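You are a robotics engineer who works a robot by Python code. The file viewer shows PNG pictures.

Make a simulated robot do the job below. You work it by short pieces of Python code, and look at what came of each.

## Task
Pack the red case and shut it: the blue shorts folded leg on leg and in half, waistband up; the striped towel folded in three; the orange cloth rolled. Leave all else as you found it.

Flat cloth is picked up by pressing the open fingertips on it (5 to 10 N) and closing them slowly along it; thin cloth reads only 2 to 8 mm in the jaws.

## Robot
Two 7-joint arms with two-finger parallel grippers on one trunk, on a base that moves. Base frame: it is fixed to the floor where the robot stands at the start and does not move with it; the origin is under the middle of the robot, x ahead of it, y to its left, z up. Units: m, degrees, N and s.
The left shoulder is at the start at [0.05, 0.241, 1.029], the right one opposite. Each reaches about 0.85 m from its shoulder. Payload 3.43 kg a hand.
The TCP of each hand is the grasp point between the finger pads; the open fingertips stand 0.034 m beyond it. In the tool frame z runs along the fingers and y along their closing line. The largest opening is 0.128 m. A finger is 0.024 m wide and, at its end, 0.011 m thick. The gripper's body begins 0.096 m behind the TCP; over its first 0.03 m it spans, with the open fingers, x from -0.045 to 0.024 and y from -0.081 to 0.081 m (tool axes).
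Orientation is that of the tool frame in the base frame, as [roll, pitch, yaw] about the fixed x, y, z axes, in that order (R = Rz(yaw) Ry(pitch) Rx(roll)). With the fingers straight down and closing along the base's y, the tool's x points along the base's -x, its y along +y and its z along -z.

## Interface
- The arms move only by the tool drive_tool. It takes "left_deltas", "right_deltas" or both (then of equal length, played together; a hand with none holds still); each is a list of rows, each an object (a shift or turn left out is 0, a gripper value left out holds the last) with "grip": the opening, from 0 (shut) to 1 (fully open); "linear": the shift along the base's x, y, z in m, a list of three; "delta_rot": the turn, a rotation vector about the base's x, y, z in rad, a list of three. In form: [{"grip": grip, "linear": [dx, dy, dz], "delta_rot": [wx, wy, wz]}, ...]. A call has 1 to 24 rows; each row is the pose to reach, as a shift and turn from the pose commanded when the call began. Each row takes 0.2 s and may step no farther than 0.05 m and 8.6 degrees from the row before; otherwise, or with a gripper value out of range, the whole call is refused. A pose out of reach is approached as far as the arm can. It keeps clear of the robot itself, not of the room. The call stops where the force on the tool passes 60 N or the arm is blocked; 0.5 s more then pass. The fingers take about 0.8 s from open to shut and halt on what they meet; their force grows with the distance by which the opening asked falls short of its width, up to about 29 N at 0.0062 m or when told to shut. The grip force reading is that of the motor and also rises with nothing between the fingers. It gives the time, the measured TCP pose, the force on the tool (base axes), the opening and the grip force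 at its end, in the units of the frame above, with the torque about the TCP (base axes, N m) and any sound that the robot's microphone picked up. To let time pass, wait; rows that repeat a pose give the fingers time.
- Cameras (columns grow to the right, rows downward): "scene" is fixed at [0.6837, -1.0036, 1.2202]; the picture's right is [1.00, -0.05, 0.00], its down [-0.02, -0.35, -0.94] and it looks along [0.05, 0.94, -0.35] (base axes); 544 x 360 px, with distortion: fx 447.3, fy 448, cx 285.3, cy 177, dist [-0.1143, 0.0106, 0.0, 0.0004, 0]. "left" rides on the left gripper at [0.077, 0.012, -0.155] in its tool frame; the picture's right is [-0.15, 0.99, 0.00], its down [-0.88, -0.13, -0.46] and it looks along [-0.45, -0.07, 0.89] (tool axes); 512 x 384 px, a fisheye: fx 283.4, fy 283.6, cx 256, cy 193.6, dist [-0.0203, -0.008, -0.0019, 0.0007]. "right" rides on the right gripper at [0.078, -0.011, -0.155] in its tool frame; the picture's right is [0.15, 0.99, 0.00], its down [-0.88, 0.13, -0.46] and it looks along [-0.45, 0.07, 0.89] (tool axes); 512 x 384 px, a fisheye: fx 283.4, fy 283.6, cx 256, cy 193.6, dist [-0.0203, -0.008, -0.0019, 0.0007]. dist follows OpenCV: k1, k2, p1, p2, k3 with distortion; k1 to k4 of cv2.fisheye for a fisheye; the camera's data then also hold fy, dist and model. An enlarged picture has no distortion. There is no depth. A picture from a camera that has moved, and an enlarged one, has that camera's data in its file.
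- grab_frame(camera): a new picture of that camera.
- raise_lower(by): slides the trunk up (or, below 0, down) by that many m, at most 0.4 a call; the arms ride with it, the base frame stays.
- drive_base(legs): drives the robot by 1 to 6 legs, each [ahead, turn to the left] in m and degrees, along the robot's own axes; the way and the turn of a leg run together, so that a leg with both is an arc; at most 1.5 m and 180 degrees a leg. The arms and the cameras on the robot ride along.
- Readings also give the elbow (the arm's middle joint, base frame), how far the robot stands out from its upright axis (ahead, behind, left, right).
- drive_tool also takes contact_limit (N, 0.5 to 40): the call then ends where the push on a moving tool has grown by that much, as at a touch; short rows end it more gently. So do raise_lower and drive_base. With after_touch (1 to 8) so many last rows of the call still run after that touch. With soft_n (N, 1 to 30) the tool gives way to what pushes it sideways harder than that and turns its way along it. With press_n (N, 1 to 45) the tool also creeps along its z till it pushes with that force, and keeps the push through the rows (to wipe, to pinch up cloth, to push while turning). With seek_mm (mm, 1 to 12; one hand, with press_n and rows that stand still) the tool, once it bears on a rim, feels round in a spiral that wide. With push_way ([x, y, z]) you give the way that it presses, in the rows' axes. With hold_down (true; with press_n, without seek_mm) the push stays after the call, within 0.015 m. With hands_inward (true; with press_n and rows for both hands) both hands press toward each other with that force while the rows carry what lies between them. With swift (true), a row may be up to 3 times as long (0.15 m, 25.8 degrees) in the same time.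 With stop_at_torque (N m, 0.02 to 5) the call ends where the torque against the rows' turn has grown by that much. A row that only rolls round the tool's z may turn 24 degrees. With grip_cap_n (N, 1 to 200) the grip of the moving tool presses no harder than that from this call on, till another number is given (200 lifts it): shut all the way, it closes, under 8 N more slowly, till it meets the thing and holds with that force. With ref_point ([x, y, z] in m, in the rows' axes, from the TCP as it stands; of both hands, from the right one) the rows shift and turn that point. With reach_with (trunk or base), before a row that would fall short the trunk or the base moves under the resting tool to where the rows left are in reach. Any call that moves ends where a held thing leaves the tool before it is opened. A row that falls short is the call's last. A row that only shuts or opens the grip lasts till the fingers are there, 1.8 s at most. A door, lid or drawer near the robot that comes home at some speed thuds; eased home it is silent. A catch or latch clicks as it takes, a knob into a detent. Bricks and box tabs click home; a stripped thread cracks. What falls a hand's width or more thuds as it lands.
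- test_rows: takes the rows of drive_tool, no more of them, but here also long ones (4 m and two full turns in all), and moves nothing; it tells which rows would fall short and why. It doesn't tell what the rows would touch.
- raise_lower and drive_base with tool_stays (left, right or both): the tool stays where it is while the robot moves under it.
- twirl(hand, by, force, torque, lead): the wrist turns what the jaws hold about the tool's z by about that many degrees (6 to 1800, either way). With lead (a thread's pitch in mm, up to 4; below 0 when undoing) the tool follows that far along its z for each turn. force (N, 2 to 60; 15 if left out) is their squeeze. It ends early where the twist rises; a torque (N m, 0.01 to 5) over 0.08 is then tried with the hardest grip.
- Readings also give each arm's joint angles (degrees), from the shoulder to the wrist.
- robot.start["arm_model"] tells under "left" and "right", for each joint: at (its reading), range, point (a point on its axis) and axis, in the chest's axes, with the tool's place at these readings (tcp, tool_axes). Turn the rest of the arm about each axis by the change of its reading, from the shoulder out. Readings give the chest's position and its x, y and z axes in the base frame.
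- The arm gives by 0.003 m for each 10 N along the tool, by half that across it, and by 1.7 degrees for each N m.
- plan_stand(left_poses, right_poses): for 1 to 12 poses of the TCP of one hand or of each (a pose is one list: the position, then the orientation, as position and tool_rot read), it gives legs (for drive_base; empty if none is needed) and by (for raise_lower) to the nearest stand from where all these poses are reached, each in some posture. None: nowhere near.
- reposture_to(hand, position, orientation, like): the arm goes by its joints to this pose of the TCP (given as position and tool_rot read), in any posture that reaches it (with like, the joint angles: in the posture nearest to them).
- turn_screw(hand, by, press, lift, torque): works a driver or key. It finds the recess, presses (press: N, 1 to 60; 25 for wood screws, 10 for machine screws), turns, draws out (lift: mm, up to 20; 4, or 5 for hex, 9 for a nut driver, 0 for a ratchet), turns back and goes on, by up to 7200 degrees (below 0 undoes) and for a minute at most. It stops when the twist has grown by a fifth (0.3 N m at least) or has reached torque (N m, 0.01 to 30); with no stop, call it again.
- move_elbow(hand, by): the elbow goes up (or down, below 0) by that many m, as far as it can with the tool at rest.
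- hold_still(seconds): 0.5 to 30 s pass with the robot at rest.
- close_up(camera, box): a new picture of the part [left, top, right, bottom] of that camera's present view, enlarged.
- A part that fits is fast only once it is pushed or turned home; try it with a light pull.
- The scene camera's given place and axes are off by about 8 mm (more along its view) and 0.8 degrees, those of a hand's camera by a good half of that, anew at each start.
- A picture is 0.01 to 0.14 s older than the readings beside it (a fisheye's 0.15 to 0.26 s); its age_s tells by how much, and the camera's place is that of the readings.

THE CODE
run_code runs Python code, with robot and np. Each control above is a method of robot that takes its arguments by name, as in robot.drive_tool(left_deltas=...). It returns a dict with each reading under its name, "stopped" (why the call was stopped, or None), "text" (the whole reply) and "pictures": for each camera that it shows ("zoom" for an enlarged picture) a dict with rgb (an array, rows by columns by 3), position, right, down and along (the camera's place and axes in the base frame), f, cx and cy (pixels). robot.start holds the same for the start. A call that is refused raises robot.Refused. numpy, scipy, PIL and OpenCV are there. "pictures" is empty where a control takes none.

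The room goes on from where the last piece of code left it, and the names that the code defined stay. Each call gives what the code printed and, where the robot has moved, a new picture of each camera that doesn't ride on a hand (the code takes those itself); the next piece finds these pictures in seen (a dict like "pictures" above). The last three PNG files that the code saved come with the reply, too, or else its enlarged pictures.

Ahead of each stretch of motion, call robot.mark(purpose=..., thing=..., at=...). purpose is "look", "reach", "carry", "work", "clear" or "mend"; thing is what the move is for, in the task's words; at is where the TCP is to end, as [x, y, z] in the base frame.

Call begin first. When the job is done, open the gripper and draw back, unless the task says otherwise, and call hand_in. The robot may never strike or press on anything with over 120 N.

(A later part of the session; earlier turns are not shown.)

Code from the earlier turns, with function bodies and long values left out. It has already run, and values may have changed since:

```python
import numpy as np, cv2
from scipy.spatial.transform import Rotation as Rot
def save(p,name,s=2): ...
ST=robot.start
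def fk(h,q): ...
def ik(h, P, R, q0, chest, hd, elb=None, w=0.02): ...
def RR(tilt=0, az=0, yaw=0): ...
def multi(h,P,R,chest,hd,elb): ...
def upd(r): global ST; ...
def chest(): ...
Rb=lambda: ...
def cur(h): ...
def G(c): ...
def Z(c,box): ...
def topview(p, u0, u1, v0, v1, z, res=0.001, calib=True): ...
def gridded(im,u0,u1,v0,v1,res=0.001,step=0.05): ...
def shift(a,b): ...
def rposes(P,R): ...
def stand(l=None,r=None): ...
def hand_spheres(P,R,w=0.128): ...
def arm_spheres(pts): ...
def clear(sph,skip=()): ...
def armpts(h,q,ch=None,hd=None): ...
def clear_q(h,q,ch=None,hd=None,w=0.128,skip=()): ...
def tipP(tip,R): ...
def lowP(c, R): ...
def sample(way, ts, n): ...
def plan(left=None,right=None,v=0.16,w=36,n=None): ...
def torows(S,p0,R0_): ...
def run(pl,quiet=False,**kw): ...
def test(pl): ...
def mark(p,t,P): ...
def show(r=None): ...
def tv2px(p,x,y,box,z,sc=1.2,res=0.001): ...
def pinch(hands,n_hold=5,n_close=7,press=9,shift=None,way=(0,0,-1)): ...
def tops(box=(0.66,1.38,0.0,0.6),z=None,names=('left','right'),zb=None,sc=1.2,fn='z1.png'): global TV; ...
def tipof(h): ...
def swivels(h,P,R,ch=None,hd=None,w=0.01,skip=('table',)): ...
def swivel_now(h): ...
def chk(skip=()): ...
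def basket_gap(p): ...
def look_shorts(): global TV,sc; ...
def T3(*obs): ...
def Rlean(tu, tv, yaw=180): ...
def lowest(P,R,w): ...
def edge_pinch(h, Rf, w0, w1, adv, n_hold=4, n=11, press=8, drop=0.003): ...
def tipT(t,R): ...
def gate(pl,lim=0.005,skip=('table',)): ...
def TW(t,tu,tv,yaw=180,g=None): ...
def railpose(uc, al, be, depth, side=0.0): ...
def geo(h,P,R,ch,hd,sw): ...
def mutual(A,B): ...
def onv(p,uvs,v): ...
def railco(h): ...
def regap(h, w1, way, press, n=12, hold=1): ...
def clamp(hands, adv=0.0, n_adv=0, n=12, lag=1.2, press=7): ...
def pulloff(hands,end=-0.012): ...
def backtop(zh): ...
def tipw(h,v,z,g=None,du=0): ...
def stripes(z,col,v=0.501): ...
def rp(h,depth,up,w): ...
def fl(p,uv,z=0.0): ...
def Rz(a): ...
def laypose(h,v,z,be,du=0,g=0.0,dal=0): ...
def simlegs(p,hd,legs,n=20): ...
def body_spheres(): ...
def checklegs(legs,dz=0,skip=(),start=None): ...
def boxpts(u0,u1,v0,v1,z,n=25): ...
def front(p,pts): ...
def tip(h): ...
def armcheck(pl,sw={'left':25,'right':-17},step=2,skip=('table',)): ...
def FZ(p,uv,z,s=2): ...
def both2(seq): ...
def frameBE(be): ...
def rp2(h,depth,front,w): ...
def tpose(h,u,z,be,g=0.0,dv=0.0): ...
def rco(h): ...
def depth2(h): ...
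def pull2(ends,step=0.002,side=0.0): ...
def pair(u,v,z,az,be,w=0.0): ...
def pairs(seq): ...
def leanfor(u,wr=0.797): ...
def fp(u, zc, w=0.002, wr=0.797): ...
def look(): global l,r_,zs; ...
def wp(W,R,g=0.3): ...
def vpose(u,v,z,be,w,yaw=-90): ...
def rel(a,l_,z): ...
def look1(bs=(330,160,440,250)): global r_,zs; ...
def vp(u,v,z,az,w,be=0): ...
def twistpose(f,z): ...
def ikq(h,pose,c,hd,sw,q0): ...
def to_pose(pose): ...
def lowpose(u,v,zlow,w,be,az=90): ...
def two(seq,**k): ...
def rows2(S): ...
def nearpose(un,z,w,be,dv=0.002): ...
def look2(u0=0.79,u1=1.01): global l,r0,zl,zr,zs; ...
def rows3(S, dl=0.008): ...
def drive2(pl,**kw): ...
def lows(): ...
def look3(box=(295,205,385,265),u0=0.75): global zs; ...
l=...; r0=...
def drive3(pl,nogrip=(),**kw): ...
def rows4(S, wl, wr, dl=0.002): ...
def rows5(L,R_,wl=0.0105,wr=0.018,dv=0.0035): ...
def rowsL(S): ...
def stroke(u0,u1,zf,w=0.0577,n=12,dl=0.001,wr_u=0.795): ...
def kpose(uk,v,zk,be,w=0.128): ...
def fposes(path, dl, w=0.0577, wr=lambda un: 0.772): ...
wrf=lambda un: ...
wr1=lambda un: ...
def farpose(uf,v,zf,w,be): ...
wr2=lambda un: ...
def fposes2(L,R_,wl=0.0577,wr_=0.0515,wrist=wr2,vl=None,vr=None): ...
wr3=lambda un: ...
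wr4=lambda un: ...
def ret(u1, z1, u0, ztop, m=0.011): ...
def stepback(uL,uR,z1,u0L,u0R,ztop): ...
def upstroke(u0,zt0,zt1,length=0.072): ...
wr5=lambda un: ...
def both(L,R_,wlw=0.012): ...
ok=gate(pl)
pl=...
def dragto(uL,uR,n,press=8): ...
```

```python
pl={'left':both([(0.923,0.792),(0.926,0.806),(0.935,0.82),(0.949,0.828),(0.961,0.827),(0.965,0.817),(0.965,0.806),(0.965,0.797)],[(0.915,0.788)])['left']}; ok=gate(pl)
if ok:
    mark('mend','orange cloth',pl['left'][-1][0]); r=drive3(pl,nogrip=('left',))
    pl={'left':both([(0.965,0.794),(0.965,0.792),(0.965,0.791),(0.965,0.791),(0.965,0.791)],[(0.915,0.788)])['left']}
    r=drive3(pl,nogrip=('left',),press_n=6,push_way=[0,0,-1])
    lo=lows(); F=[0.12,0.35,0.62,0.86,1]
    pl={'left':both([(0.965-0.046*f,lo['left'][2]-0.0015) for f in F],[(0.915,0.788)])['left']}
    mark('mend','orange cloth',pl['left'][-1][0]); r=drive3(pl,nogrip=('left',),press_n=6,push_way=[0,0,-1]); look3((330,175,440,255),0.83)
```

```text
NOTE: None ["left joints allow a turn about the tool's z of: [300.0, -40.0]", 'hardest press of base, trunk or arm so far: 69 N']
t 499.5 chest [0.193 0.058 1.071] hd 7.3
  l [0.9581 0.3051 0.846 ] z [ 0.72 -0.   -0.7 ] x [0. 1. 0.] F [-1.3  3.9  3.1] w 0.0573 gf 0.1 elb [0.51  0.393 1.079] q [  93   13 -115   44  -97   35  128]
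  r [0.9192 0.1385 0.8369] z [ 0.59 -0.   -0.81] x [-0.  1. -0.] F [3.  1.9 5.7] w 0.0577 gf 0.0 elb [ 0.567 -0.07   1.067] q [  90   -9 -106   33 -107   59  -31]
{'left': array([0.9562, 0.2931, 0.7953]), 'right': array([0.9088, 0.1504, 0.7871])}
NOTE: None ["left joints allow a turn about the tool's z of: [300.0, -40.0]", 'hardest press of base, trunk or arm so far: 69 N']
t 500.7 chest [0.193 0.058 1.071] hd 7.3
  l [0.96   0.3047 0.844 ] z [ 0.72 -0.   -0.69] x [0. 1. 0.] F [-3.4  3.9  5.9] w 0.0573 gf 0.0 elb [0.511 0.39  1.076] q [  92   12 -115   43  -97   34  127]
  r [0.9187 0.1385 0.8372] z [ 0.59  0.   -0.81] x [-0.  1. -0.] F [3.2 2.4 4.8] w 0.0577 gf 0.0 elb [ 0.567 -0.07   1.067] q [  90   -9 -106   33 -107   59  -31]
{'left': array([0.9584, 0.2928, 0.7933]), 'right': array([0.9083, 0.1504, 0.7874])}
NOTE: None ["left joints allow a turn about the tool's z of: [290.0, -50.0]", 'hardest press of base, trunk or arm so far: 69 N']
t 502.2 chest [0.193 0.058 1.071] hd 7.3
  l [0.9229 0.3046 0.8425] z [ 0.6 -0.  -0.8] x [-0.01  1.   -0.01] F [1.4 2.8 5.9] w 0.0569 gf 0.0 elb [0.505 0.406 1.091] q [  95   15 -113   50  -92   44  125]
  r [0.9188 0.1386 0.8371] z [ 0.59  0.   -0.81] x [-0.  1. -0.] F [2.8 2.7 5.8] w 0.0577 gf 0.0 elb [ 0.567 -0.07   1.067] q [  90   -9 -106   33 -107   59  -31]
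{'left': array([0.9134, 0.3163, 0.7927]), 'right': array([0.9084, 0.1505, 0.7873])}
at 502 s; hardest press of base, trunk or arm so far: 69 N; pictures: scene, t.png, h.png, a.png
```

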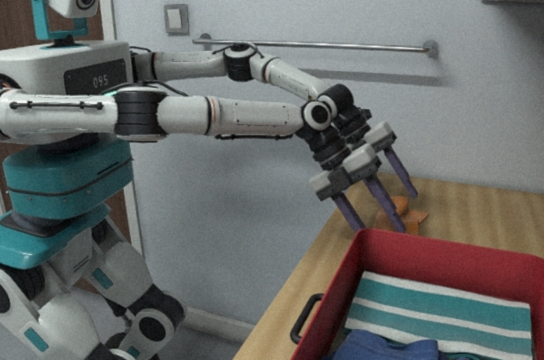

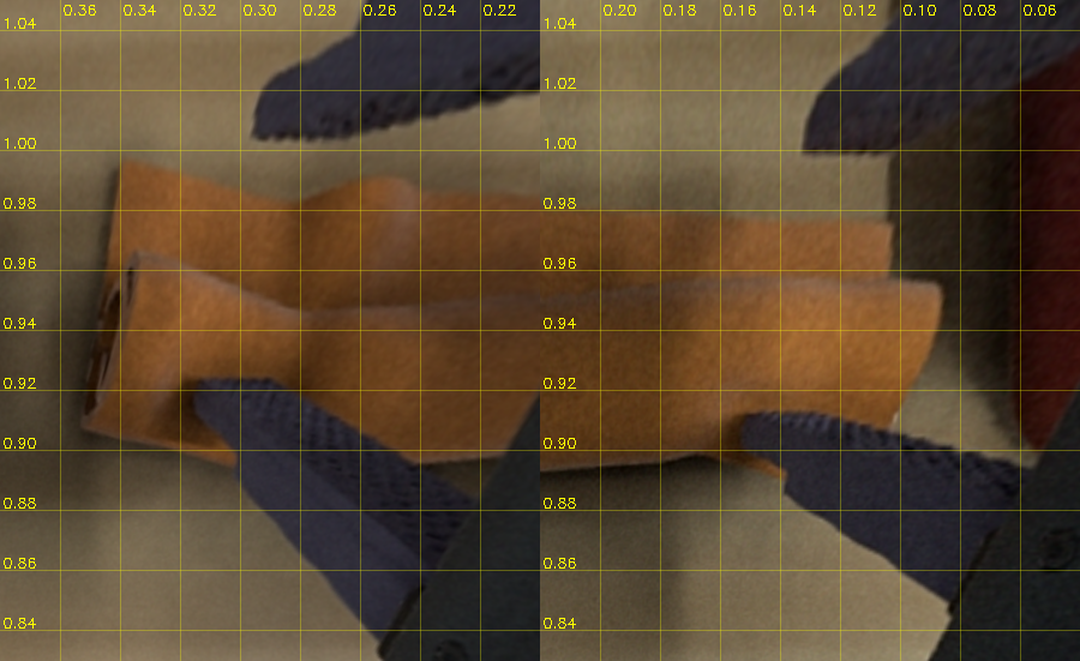

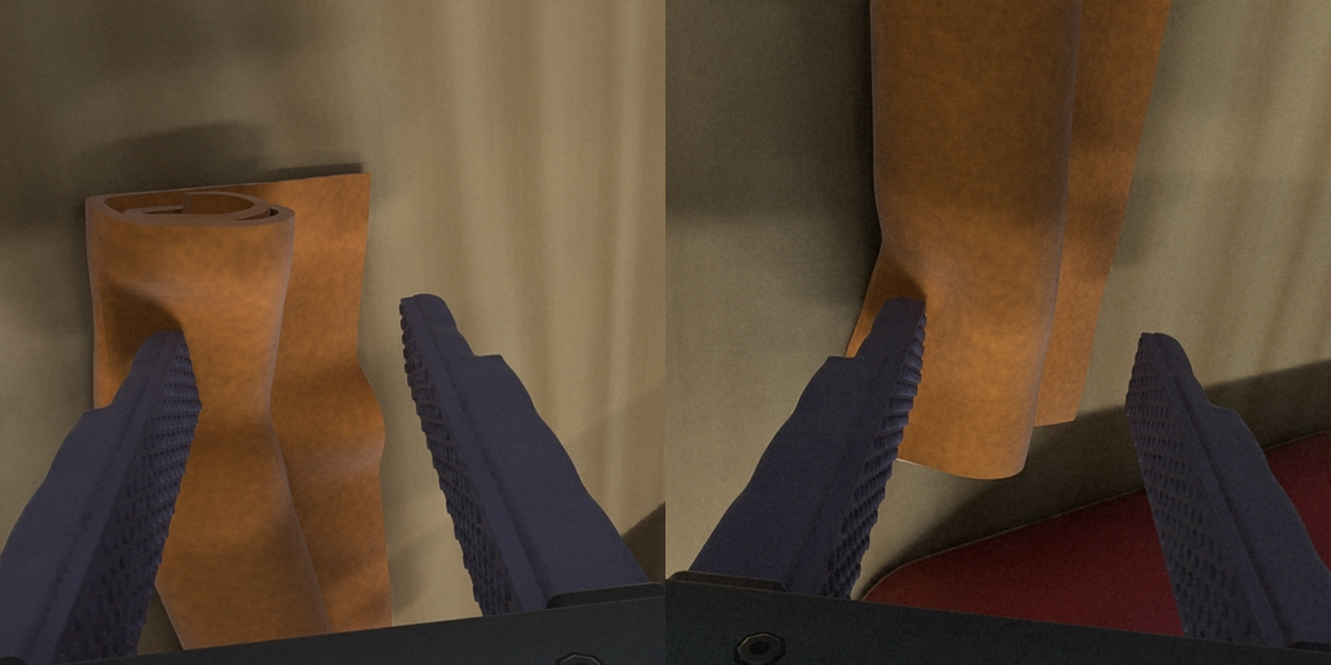

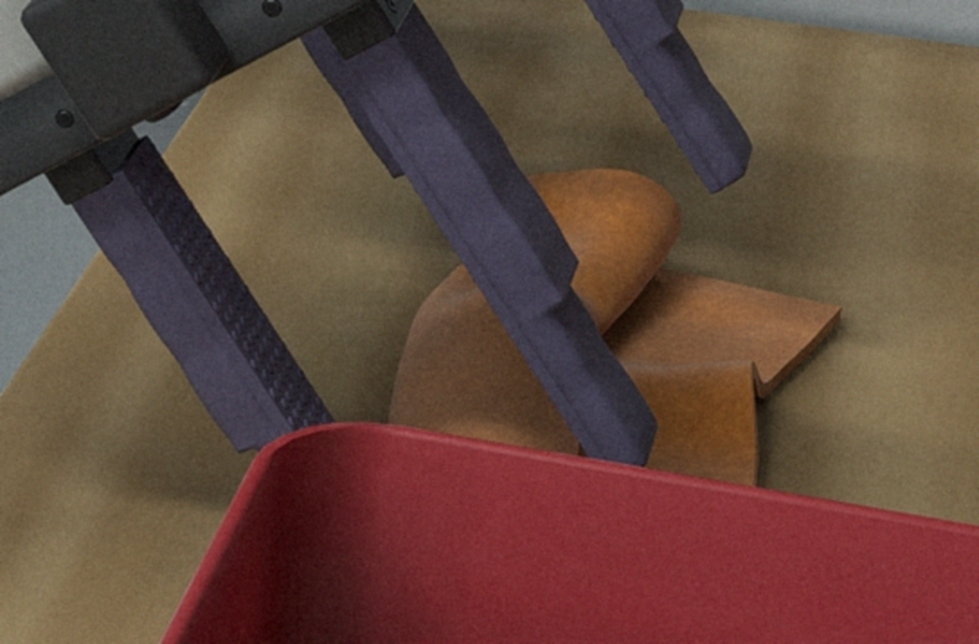

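```python
lo=lows(); n=10; F=[0.5*f+0.5*(3*f*f-2*f**3) for f in np.linspace(0,1,n+1)[1:]]
a=fposes2([(0.9205-0.098*f,lo['left'][2]-0.0015) for f in F],None,wl=0.0577,wrist=lambda un:np.interp(un,[0.82,0.92],[0.785,0.7825]),vl=[0.305+0.004*min(1,2*f) for f in F])
b=fposes2(None,[(0.9155-0.098*f,lo['right'][2]-0.002) for f in F],wr_=0.0577,wrist=lambda un:np.interp(un,[0.82,0.92],[0.785,0.78]),vr=[0.138-0.003*min(1,2*f) for f in F])
pl={**a,**b}; VL,VR=0.309,0.135
if gate(pl):
    mark('carry','orange cloth',pl['left'][-1][0]); r=drive3(pl,nogrip=('left','right'),press_n=7,push_way=[0,0,-1]); look3((295,190,400,265),0.77)
```

```text
NOTE: None ["left joints allow a turn about the tool's z of: [280.0, -60.0]", "right joints allow a turn about the tool's z of: [210.0, -130.0]", 'hardest press of base, trunk or arm so far: 69 N']
t 504.8 chest [0.193 0.058 1.071] hd 7.3
  l [0.8424 0.3089 0.8226] z [ 0.24  0.   -0.97] x [0. 1. 0.] F [2.5 2.1 6.6] w 0.0573 gf 0.0 elb [0.505 0.405 1.095] q [  96   15 -110   48  -79   68  114]
  r [0.8382 0.135  0.8301] z [ 0.22  0.   -0.98] x [-0.  1.  0.] F [2.6 2.2 6. ] w 0.0581 gf 0.1 elb [ 0.568 -0.071  1.074] q [ 91  -8 -98  31 -92  78 -42]
{'left': array([0.814 , 0.2971, 0.7805]), 'right': array([0.8086, 0.123 , 0.7885])}
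at 505 s; hardest press of base, trunk or arm so far: 69 N; pictures: scene, t.png, h.png, a.png
```

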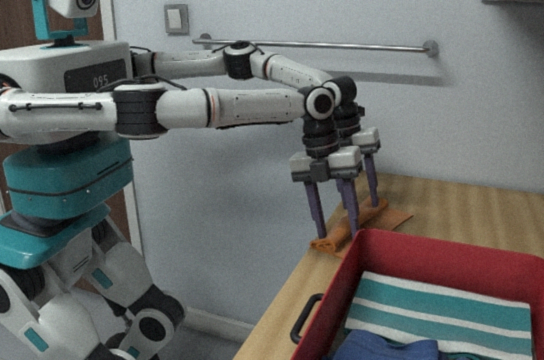

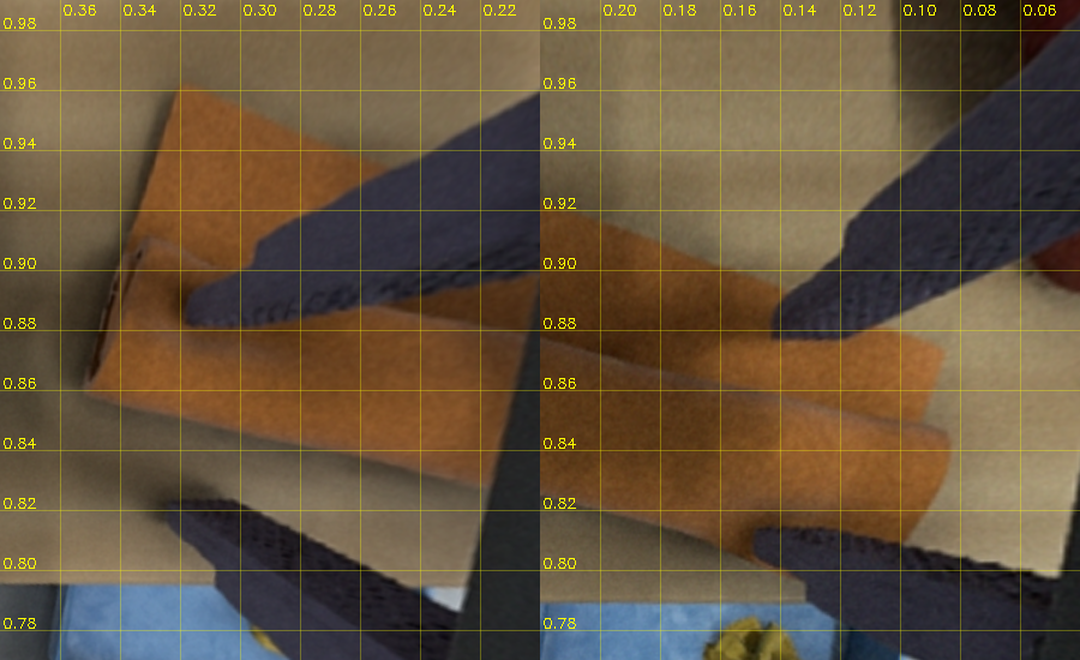

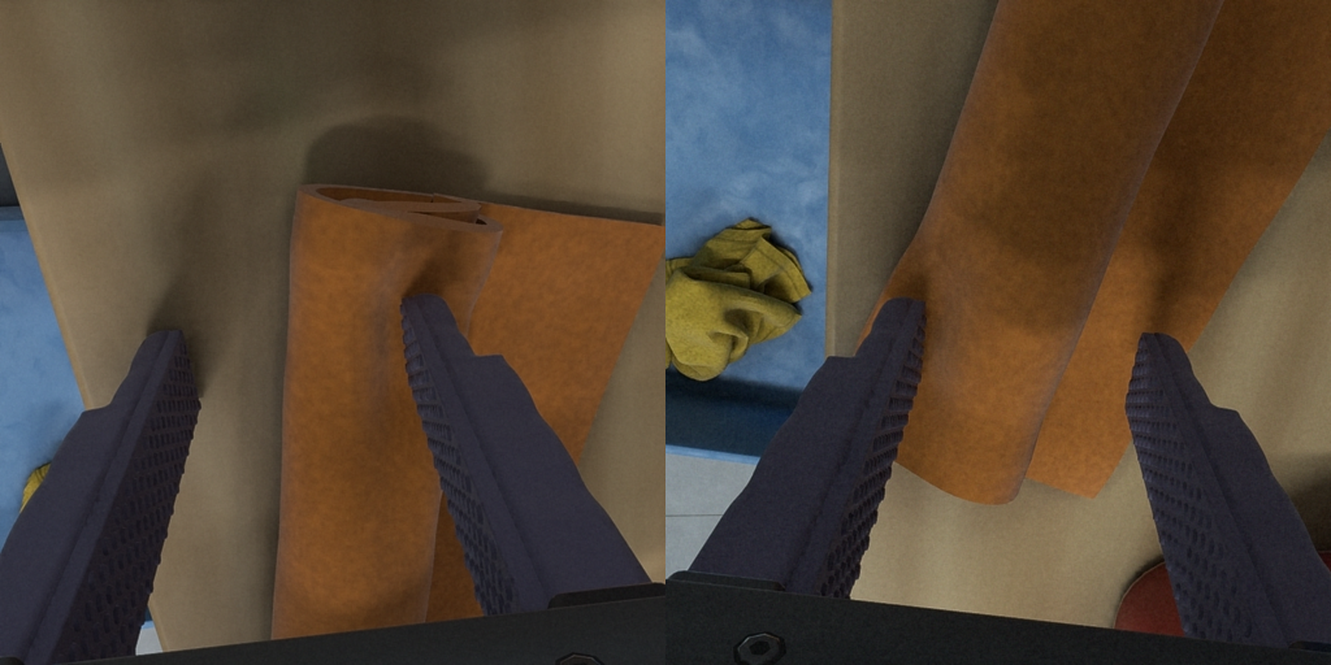

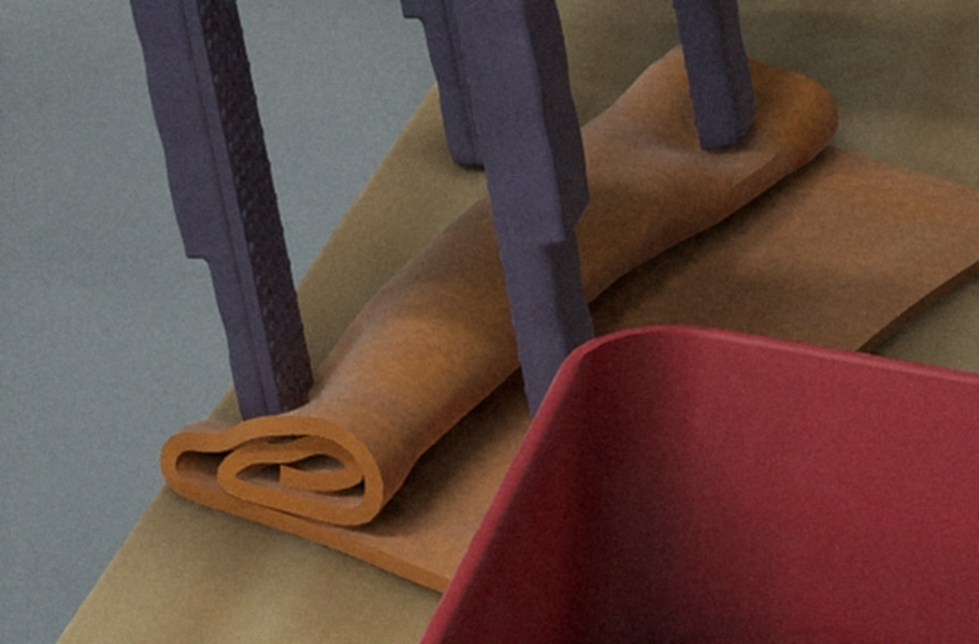

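```python
look3((295,190,400,265),0.75)
print(lows()); show()
```

```text
{'left': array([0.814 , 0.2971, 0.7805]), 'right': array([0.8086, 0.123 , 0.7885])}
t 504.8 chest [0.193 0.058 1.071] hd 7.3
  l [0.8424 0.3089 0.8226] z [ 0.24  0.   -0.97] x [0. 1. 0.] F [2.5 2.1 6.6] w 0.0573 gf 0.0 elb [0.505 0.405 1.095] q [  96   15 -110   48  -79   68  114]
  r [0.8382 0.135  0.8301] z [ 0.22  0.   -0.98] x [-0.  1.  0.] F [2.6 2.2 6. ] w 0.0581 gf 0.1 elb [ 0.568 -0.071  1.074] q [ 91  -8 -98  31 -92  78 -42]
at 505 s; hardest press of base, trunk or arm so far: 69 N; pictures: t.png, h.png, a.png
```

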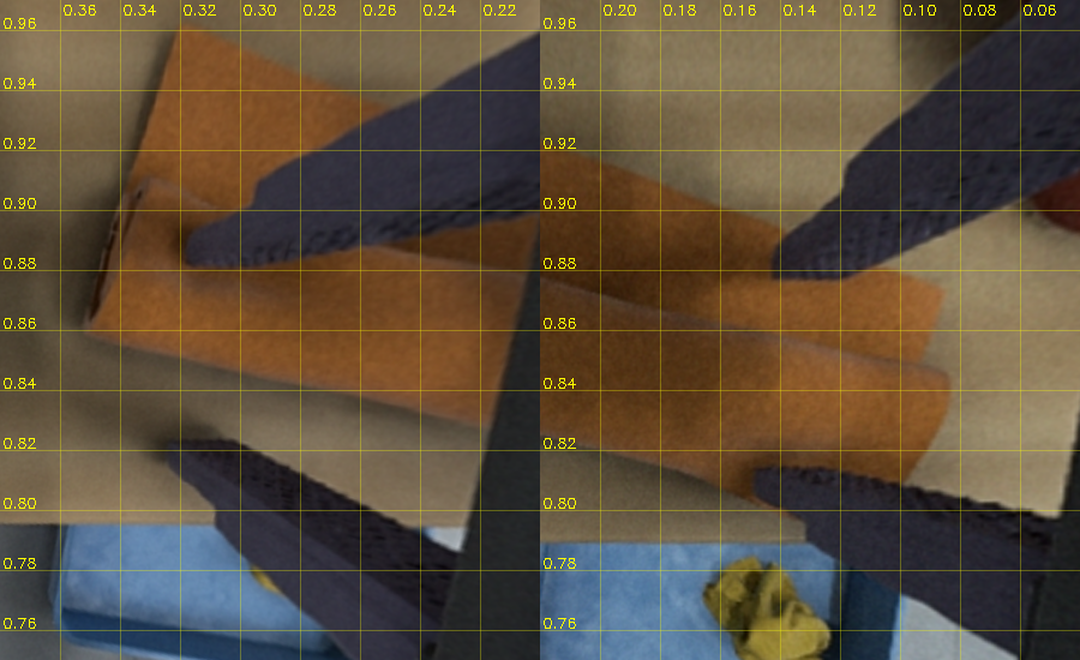

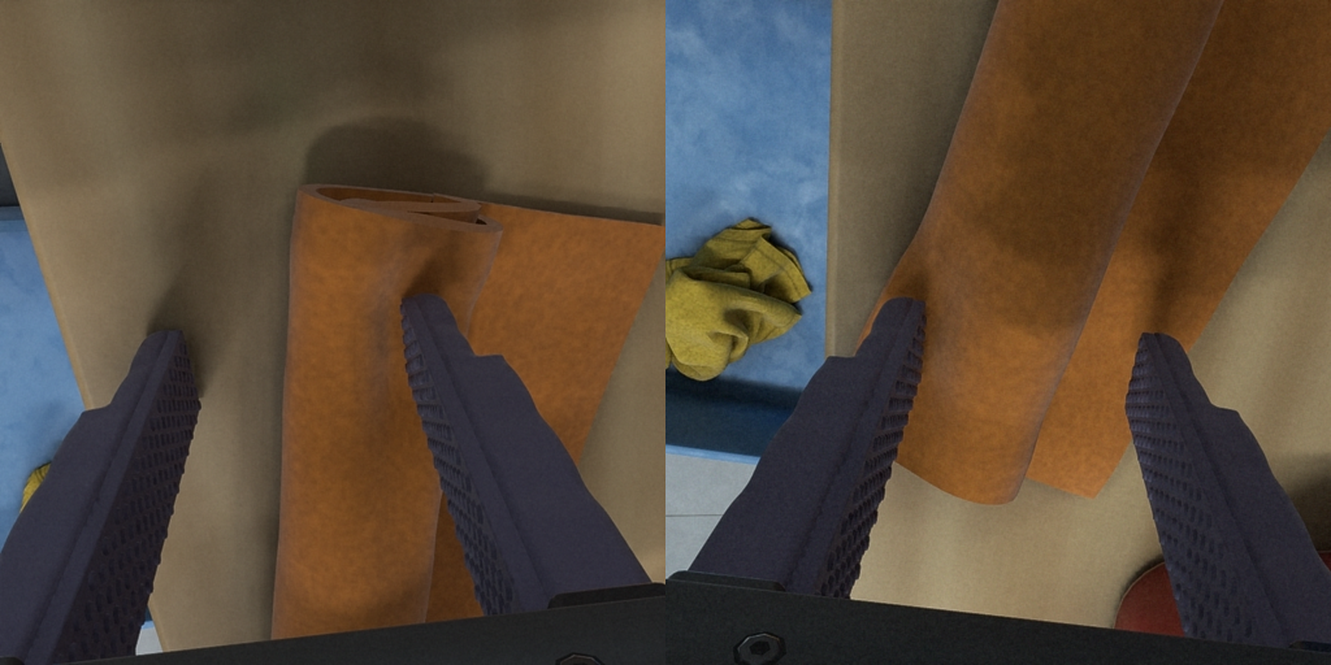

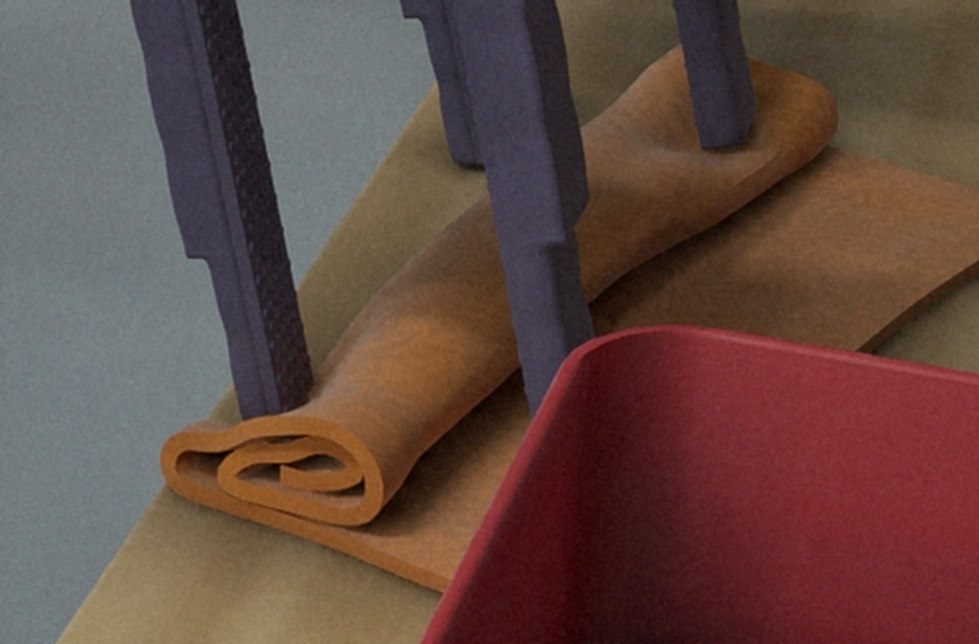

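```python
def dvec(ph): return np.array([np.cos(np.radians(ph)),-np.sin(np.radians(ph))])
def skR(ph,be): return Rz(-ph)@Rot.from_euler('y',-be,degrees=True).as_matrix()@Rz(90)@Rlean(0,0,180)
def skbe(h,un,w,ph):
    wr=wr5(un)+(0.012*np.clip((un-0.9)/0.1,0,1.6) if h=='left' else 0); c=np.cos(np.radians(ph)); be=10
    for _ in range(8): be=np.degrees(np.arcsin(np.clip((un+w/2*np.cos(np.radians(be))*c-wr)/0.27/c,-1,0.92)))
    return be
def skpose(h,pn,zlow,ph,w=0.0577,be=None):
    pn=np.array(pn,float); be=skbe(h,pn[0],w,ph) if be is None else be
    R=skR(ph,be); c=pn+dvec(ph)*w/2*np.cos(np.radians(be))
    P=np.array([c[0],c[1],0.8])-0.034*R[:,2]; P=P+[0,0,zlow-lowest(P,R,w)[2]]; return (P,R,w/0.128)
def fing(h,pose=None,w=None):
    P,R=(cur(h) if pose is None else pose[:2]); w=w or (ST[h+'_grip_width'] if pose is None else pose[2]*0.128)
    a=P+R@[0,w/2,0.034]; b=P+R@[0,-w/2,0.034]
    return (a,b) if a[0]<b[0] else (b,a)
print(fing('left'),fing('right'))
PH=17
nl,fl=fing('left'); nr,fr=fing('right')
L=[]
for s,z,ph in[(0.002,0.786,2),(0.010,0.787,6),(0.019,0.786,10),(0.028,0.7835,14),(0.036,0.7815,17)]:
    pf=fl[:2]+s*dvec(PH); pn=pf-0.055*dvec(ph)
    for _ in range(4): be=skbe('left',pn[0],0.0577,ph); pn=pf-0.0577*np.cos(np.radians(be))*dvec(ph)
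    L.append(skpose('left',pn,z,ph))
o=pn.copy(); print('left stroke origin',o)
L+=[skpose('left',o+s*dvec(PH),z,PH) for s,z in upstroke(0,0.811,0.813,0.075)]
Rr=[skpose('right',nr[:2],0.7885,0)]*5
for (s,z),ph in zip([(0.002,0.790),(0.005,0.793),(0.009,0.797),(0.015,0.802),(0.022,0.806),(0.030,0.809),(0.038,0.811),(0.046,0.812),(0.054,0.812),(0.061,0.812)],[2,5,8,11,14,16,17,17,17,17]):
    Rr.append(skpose('right',nr[:2]+s*dvec(PH),z,ph))
pl={'left':L,'right':Rr}; print(len(L),len(Rr))
for a,b in zip(L,Rr): print([x.round(3) for x in fing('left',a)],[x.round(3) for x in fing('right',b)])
print(gate(pl)); armcheck(pl,{'left':25,'right':10})
```

```text
(array([0.8227, 0.3091, 0.7827]), array([0.8783, 0.309 , 0.7965])) (array([0.8174, 0.135 , 0.7905]), array([0.874 , 0.1351, 0.8033]))
left stroke origin [0.8629 0.3137]
15 15
[array([0.825, 0.31 , 0.789]), array([0.88 , 0.308, 0.805])] [array([0.817, 0.135, 0.791]), array([0.873, 0.135, 0.806])]
[array([0.833, 0.312, 0.79 ]), array([0.888, 0.306, 0.808])] [array([0.817, 0.135, 0.791]), array([0.873, 0.135, 0.806])]
[array([0.843, 0.313, 0.789]), array([0.897, 0.303, 0.809])] [array([0.817, 0.135, 0.791]), array([0.873, 0.135, 0.806])]
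[array([0.854, 0.314, 0.787]), array([0.905, 0.301, 0.81 ])] [array([0.817, 0.135, 0.791]), array([0.873, 0.135, 0.806])]
[array([0.863, 0.314, 0.785]), array([0.913, 0.298, 0.81 ])] [array([0.817, 0.135, 0.791]), array([0.873, 0.135, 0.806])]
[array([0.866, 0.313, 0.788]), array([0.915, 0.298, 0.814])] [array([0.819, 0.134, 0.792]), array([0.875, 0.132, 0.808])]
[array([0.871, 0.311, 0.793]), array([0.92 , 0.296, 0.819])] [array([0.822, 0.134, 0.795]), array([0.877, 0.129, 0.811])]
[array([0.876, 0.31 , 0.798]), array([0.925, 0.295, 0.825])] [array([0.826, 0.132, 0.8  ]), array([0.881, 0.125, 0.816])]
[array([0.884, 0.307, 0.809]), array([0.932, 0.293, 0.837])] [array([0.832, 0.131, 0.805]), array([0.886, 0.12 , 0.823])]
[array([0.893, 0.305, 0.814]), array([0.939, 0.29 , 0.845])] [array([0.838, 0.129, 0.809]), array([0.891, 0.115, 0.829])]
[array([0.901, 0.302, 0.816]), array([0.947, 0.288, 0.848])] [array([0.846, 0.126, 0.812]), array([0.898, 0.111, 0.833])]
[array([0.909, 0.299, 0.817]), array([0.954, 0.286, 0.851])] [array([0.854, 0.124, 0.815]), array([0.904, 0.108, 0.837])]
[array([0.918, 0.297, 0.817]), array([0.961, 0.284, 0.853])] [array([0.861, 0.122, 0.816]), array([0.911, 0.106, 0.84 ])]
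[array([0.926, 0.294, 0.818]), array([0.969, 0.281, 0.855])] [array([0.869, 0.119, 0.816]), array([0.918, 0.104, 0.842])]
[array([0.935, 0.292, 0.819]), array([0.976, 0.279, 0.857])] [array([0.876, 0.117, 0.816]), array([0.924, 0.102, 0.844])]
True
   left d 0.564 0.574 q2min 14.0 q6max 64.0 {'rail': (0.027, 'upper', 6)}
   right d 0.59 0.598 q2min -13.0 q6max 78.0 {}
at 505 s; hardest press of base, trunk or arm so far: 69 N; pictures: scene
```

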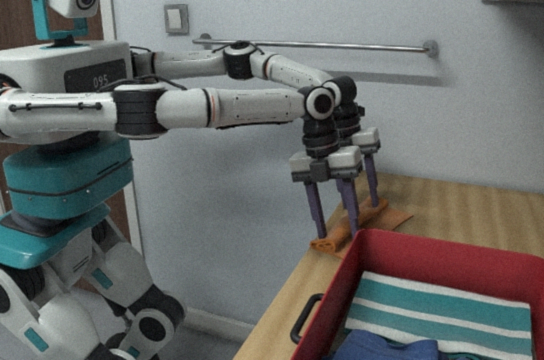

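```python
chk(('table',))
def skbe(h,un,w,ph):
    wr=wr5(un)+(np.interp(un,[0.82,0.86,1.0],[0.003,0.014,0.018]) if h=='left' else 0); c=np.cos(np.radians(ph)); be=10
    for _ in range(8): be=np.degrees(np.arcsin(np.clip((un+w/2*np.cos(np.radians(be))*c-wr)/0.27/c,-1,0.92)))
    return be
L=[]
for s,z,ph in[(0.002,0.786,2),(0.010,0.788,6),(0.019,0.787,10),(0.028,0.7845,14),(0.036,0.7815,17)]:
    pf=fl[:2]+s*dvec(PH); pn=pf-0.055*dvec(ph)
    for _ in range(4): be=skbe('left',pn[0],0.0577,ph); pn=pf-0.0577*np.cos(np.radians(be))*dvec(ph)
    L.append(skpose('left',pn,z,ph))
o=pn.copy(); print('left stroke origin',o)
L+=[skpose('left',o+s*dvec(PH),z,PH) for s,z in upstroke(0,0.811,0.813,0.075)]
Rr[:5]=[(cur('right')[0],cur('right')[1],0.0577/0.128)]*5
pl={'left':L,'right':Rr}
for a,b in zip(L,Rr): print([x.round(3) for x in fing('left',a)],round(mutual(hand_spheres(a[0],a[1],0.058),hand_spheres(b[0],b[1],0.058)),3))
print(gate(pl)); armcheck(pl,{'left':25,'right':10})
```

```text
left swivel,d (19, 0.574) [(0.05, 'rail', 'upper'), (0.112, 'brk1', 'upper'), (0.132, 'wall', 'upper')]
   right swivel,d (8, 0.598) [(0.067, 'cleft', 'finger'), (0.073, 'cfront', 'finger'), (0.289, 'shelf', 'fore')]
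left stroke origin [0.8615 0.3141]
[array([0.825, 0.31 , 0.788]), array([0.88 , 0.308, 0.804])] 0.031
[array([0.833, 0.312, 0.791]), array([0.888, 0.306, 0.807])] 0.035
[array([0.843, 0.313, 0.79 ]), array([0.897, 0.303, 0.808])] 0.039
[array([0.853, 0.314, 0.788]), array([0.905, 0.301, 0.807])] 0.043
[array([0.862, 0.314, 0.785]), array([0.913, 0.298, 0.806])] 0.048
[array([0.864, 0.313, 0.788]), array([0.915, 0.298, 0.81 ])] 0.048
[array([0.869, 0.312, 0.793]), array([0.92 , 0.296, 0.815])] 0.046
[array([0.875, 0.31 , 0.797]), array([0.925, 0.295, 0.821])] 0.044
[array([0.883, 0.308, 0.808]), array([0.932, 0.293, 0.834])] 0.042
[array([0.891, 0.305, 0.813]), array([0.94 , 0.29 , 0.841])] 0.04
[array([0.9  , 0.302, 0.816]), array([0.947, 0.288, 0.844])] 0.038
[array([0.908, 0.3  , 0.816]), array([0.955, 0.286, 0.847])] 0.038
[array([0.916, 0.297, 0.817]), array([0.962, 0.283, 0.849])] 0.038
[array([0.925, 0.295, 0.818]), array([0.97 , 0.281, 0.852])] 0.038
[array([0.933, 0.292, 0.819]), array([0.977, 0.279, 0.854])] 0.038
True
   left d 0.568 0.585 q2min 11.0 q6max 65.0 {'rail': (0.041, 'upper', 0)}
   right d 0.591 0.599 q2min -13.0 q6max 78.0 {}
at 505 s; hardest press of base, trunk or arm so far: 69 N; pictures: scene
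```

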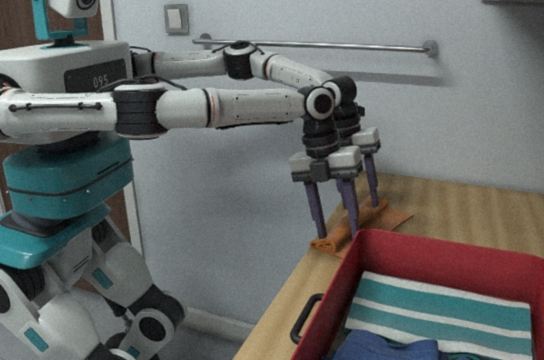

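```python
mark('work','orange cloth',L[4][0])
r=drive3({'left':L[:5]},nogrip=('left',))
look3((295,190,400,265),0.77)
```

```text
NOTE: None ["left joints allow a turn about the tool's z of: [260.0, -80.0]", 'hardest press of base, trunk or arm so far: 69 N']
t 506.1 chest [0.193 0.058 1.071] hd 7.3
  l [0.8726 0.3102 0.8262] z [ 0.34 -0.1  -0.93] x [0.29 0.96 0.  ] F [-4.5  1.9  6.3] w 0.0581 gf 0.8 elb [0.504 0.411 1.082] q [  93   16 -105   44  -78   61   92]
  r [0.8376 0.1349 0.8303] z [ 0.22  0.   -0.98] x [-0.  1.  0.] F [2.2 1.9 5.6] w 0.0581 gf 0.1 elb [ 0.567 -0.07   1.074] q [ 91  -8 -97  31 -92  78 -42]
{'left': array([0.8469, 0.3056, 0.7808]), 'right': array([0.808 , 0.1229, 0.7887])}
at 506 s; hardest press of base, trunk or arm so far: 69 N; pictures: scene, t.png, h.png, a.png
```

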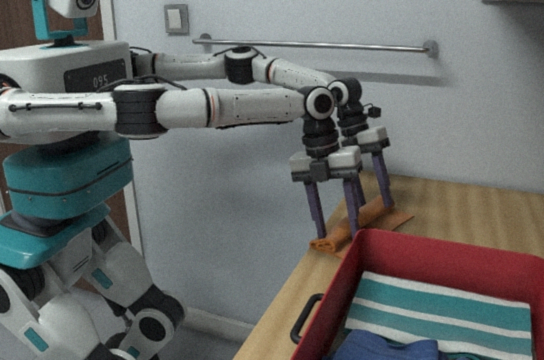

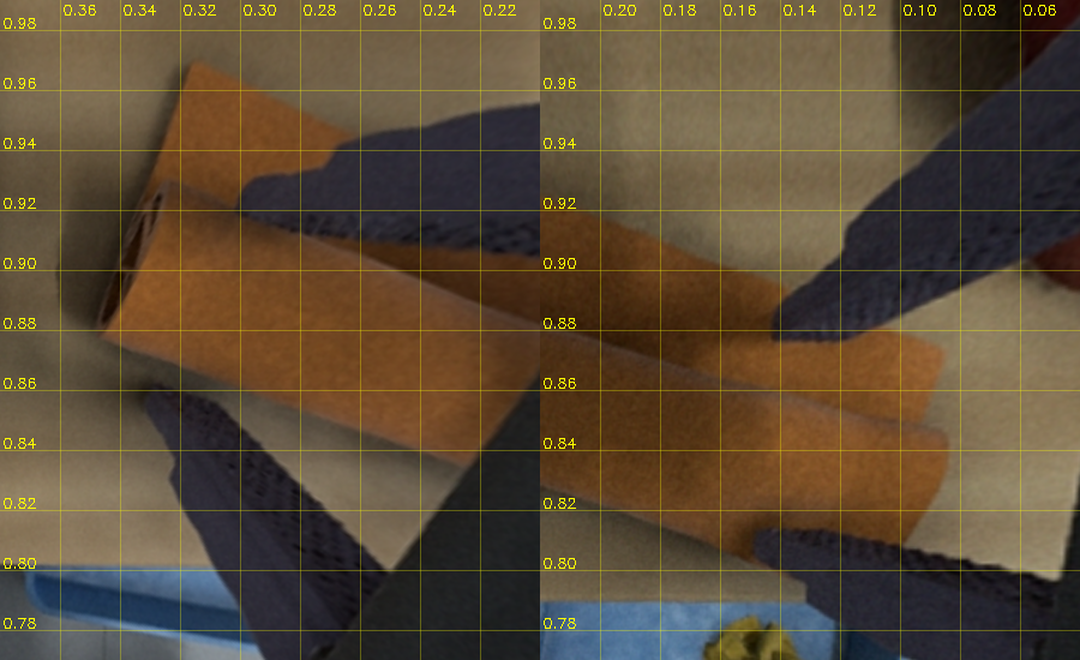

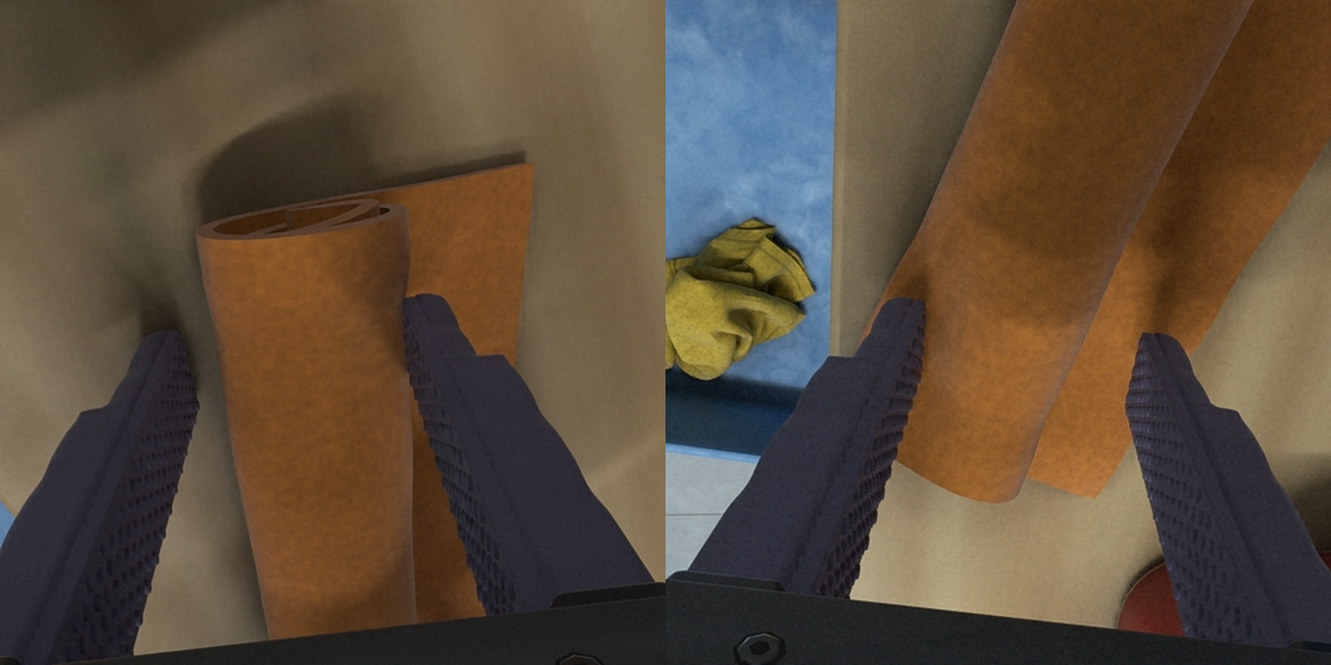

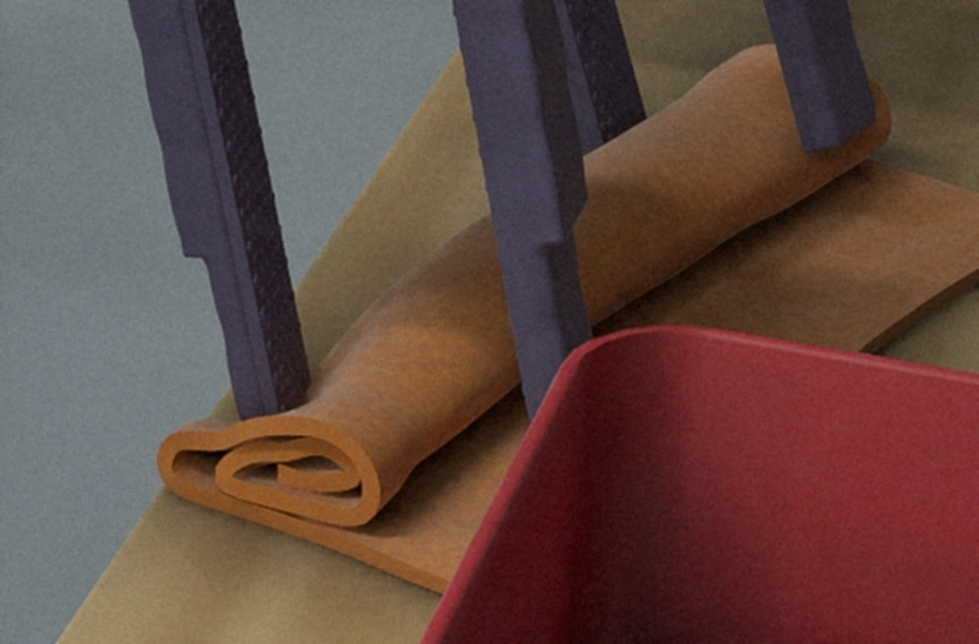

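```python
PH=20
nl,fl=fing('left'); nr,fr=fing('right'); print(nl,nr)
o=nl[:2]+0.005*dvec(PH)
L=[skpose('left',o+s*dvec(PH),z,ph) for (s,z),ph in zip([(0,0.7815)]+upstroke(0,0.810,0.812,0.075),[18,19]+[20]*9)]
Rr=[]
for (s,z),ph in zip([(0.001,0.789),(0.002,0.790),(0.005,0.793),(0.009,0.797),(0.015,0.801),(0.022,0.805),(0.030,0.808),(0.038,0.810),(0.046,0.811),(0.054,0.811),(0.061,0.811)],[1,3,6,9,12,15,17,19,20,20,20]):
    Rr.append(skpose('right',nr[:2]+s*dvec(PH),z,ph))
pl={'left':L,'right':Rr}; print(len(L),len(Rr),min(mutual(hand_spheres(a[0],a[1],0.058),hand_spheres(b[0],b[1],0.058)) for a,b in zip(L,Rr)))
armcheck(pl,{'left':22,'right':10})
if gate(pl):
    mark('work','orange cloth',L[-1][0])
    r=drive3(pl,nogrip=('left','right'))
    look3((305,185,410,260),0.80)
```

```text
[0.8584 0.3146 0.784 ] [0.8167 0.1349 0.7907]
11 11 0.03708579150071761
   left d 0.581 0.586 q2min 11.0 q6max 59.0 {'rail': (0.046, 'upper', 2)}
   right d 0.591 0.6 q2min -14.0 q6max 78.0 {}
NOTE: None ["left joints allow a turn about the tool's z of: [250.0, -90.0]", "right joints allow a turn about the tool's z of: [190.0, -150.0]", 'hardest press of base, trunk or arm so far: 69 N']
t 509.3 chest [0.194 0.058 1.071] hd 7.3
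  l [0.9362 0.2866 0.86  ] z [ 0.58 -0.22 -0.78] x [ 0.35  0.94 -0.  ] F [-1.8  2.4  0.7] w 0.0577 gf 0.0 elb [0.507 0.405 1.071] q [  91   15 -100   40  -79   46   85]
  r [0.882  0.1107 0.8575] z [ 0.45 -0.16 -0.88] x [0.34 0.94 0.  ] F [0.7 2.4 2.3] w 0.0585 gf 0.0 elb [ 0.564 -0.062  1.086] q [  94  -10 -105   32 -102   76  -17]
{'left': array([0.9325, 0.3006, 0.8098]), 'right': array([0.8614, 0.1054, 0.8094])}
at 509 s; hardest press of base, trunk or arm so far: 69 N; pictures: scene, t.png, h.png, a.png
```

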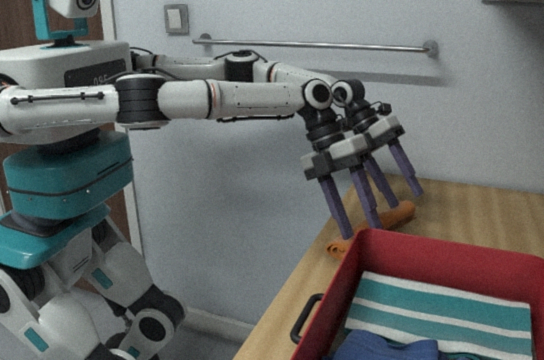

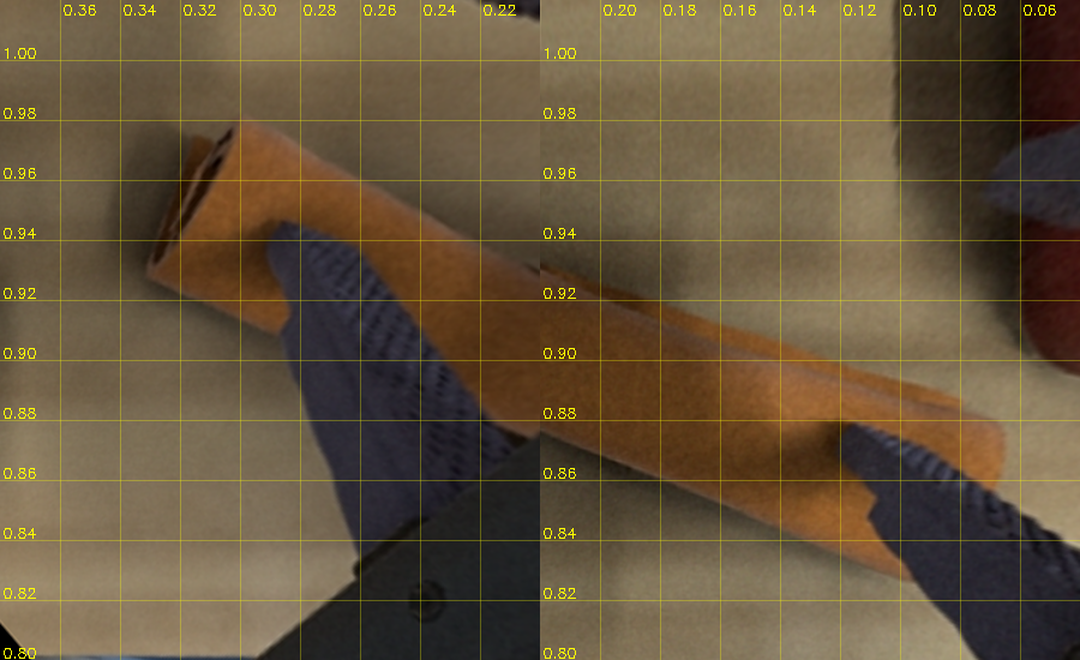

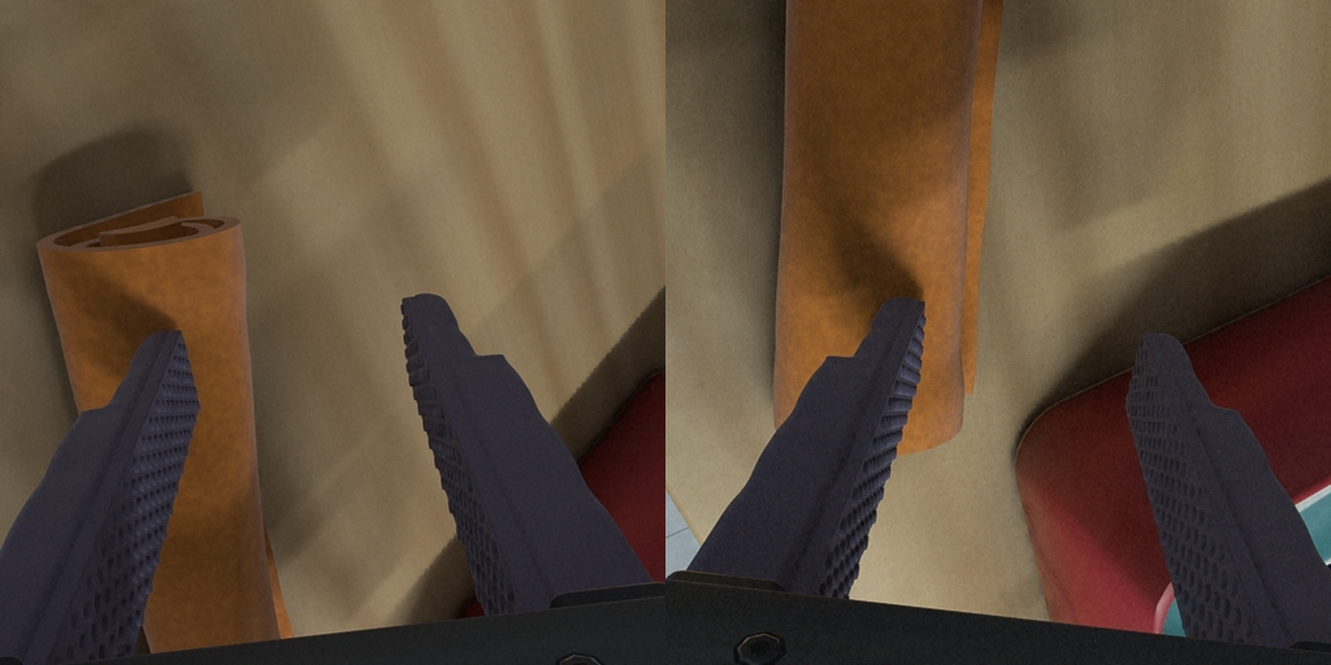

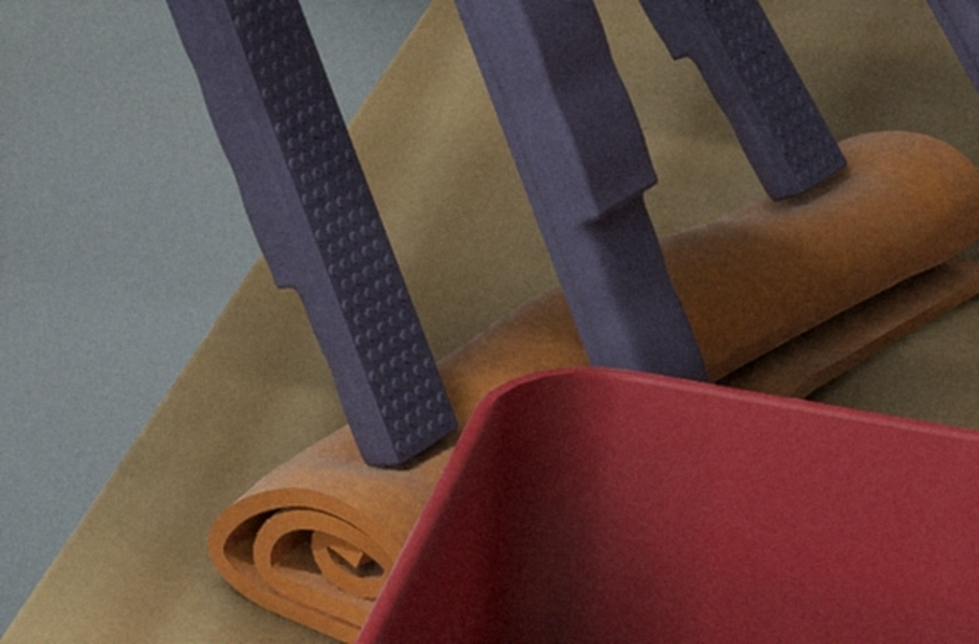

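```python
def rollview(ps,z=0.80,box=(0.80,1.02,0.04,0.36),res=0.0005):
    out=[gridded(topview(p,*box,z,res),*box,res,0.02) for p in ps]; return np.vstack(out)
save(rollview([l,r0]),'t.png',1.4)
zs=Z('scene',[315,190,425,265]); save(zs,'a.png',1.8)
```

```text
at 509 s; hardest press of base, trunk or arm so far: 69 N; pictures: t.png, a.png
```

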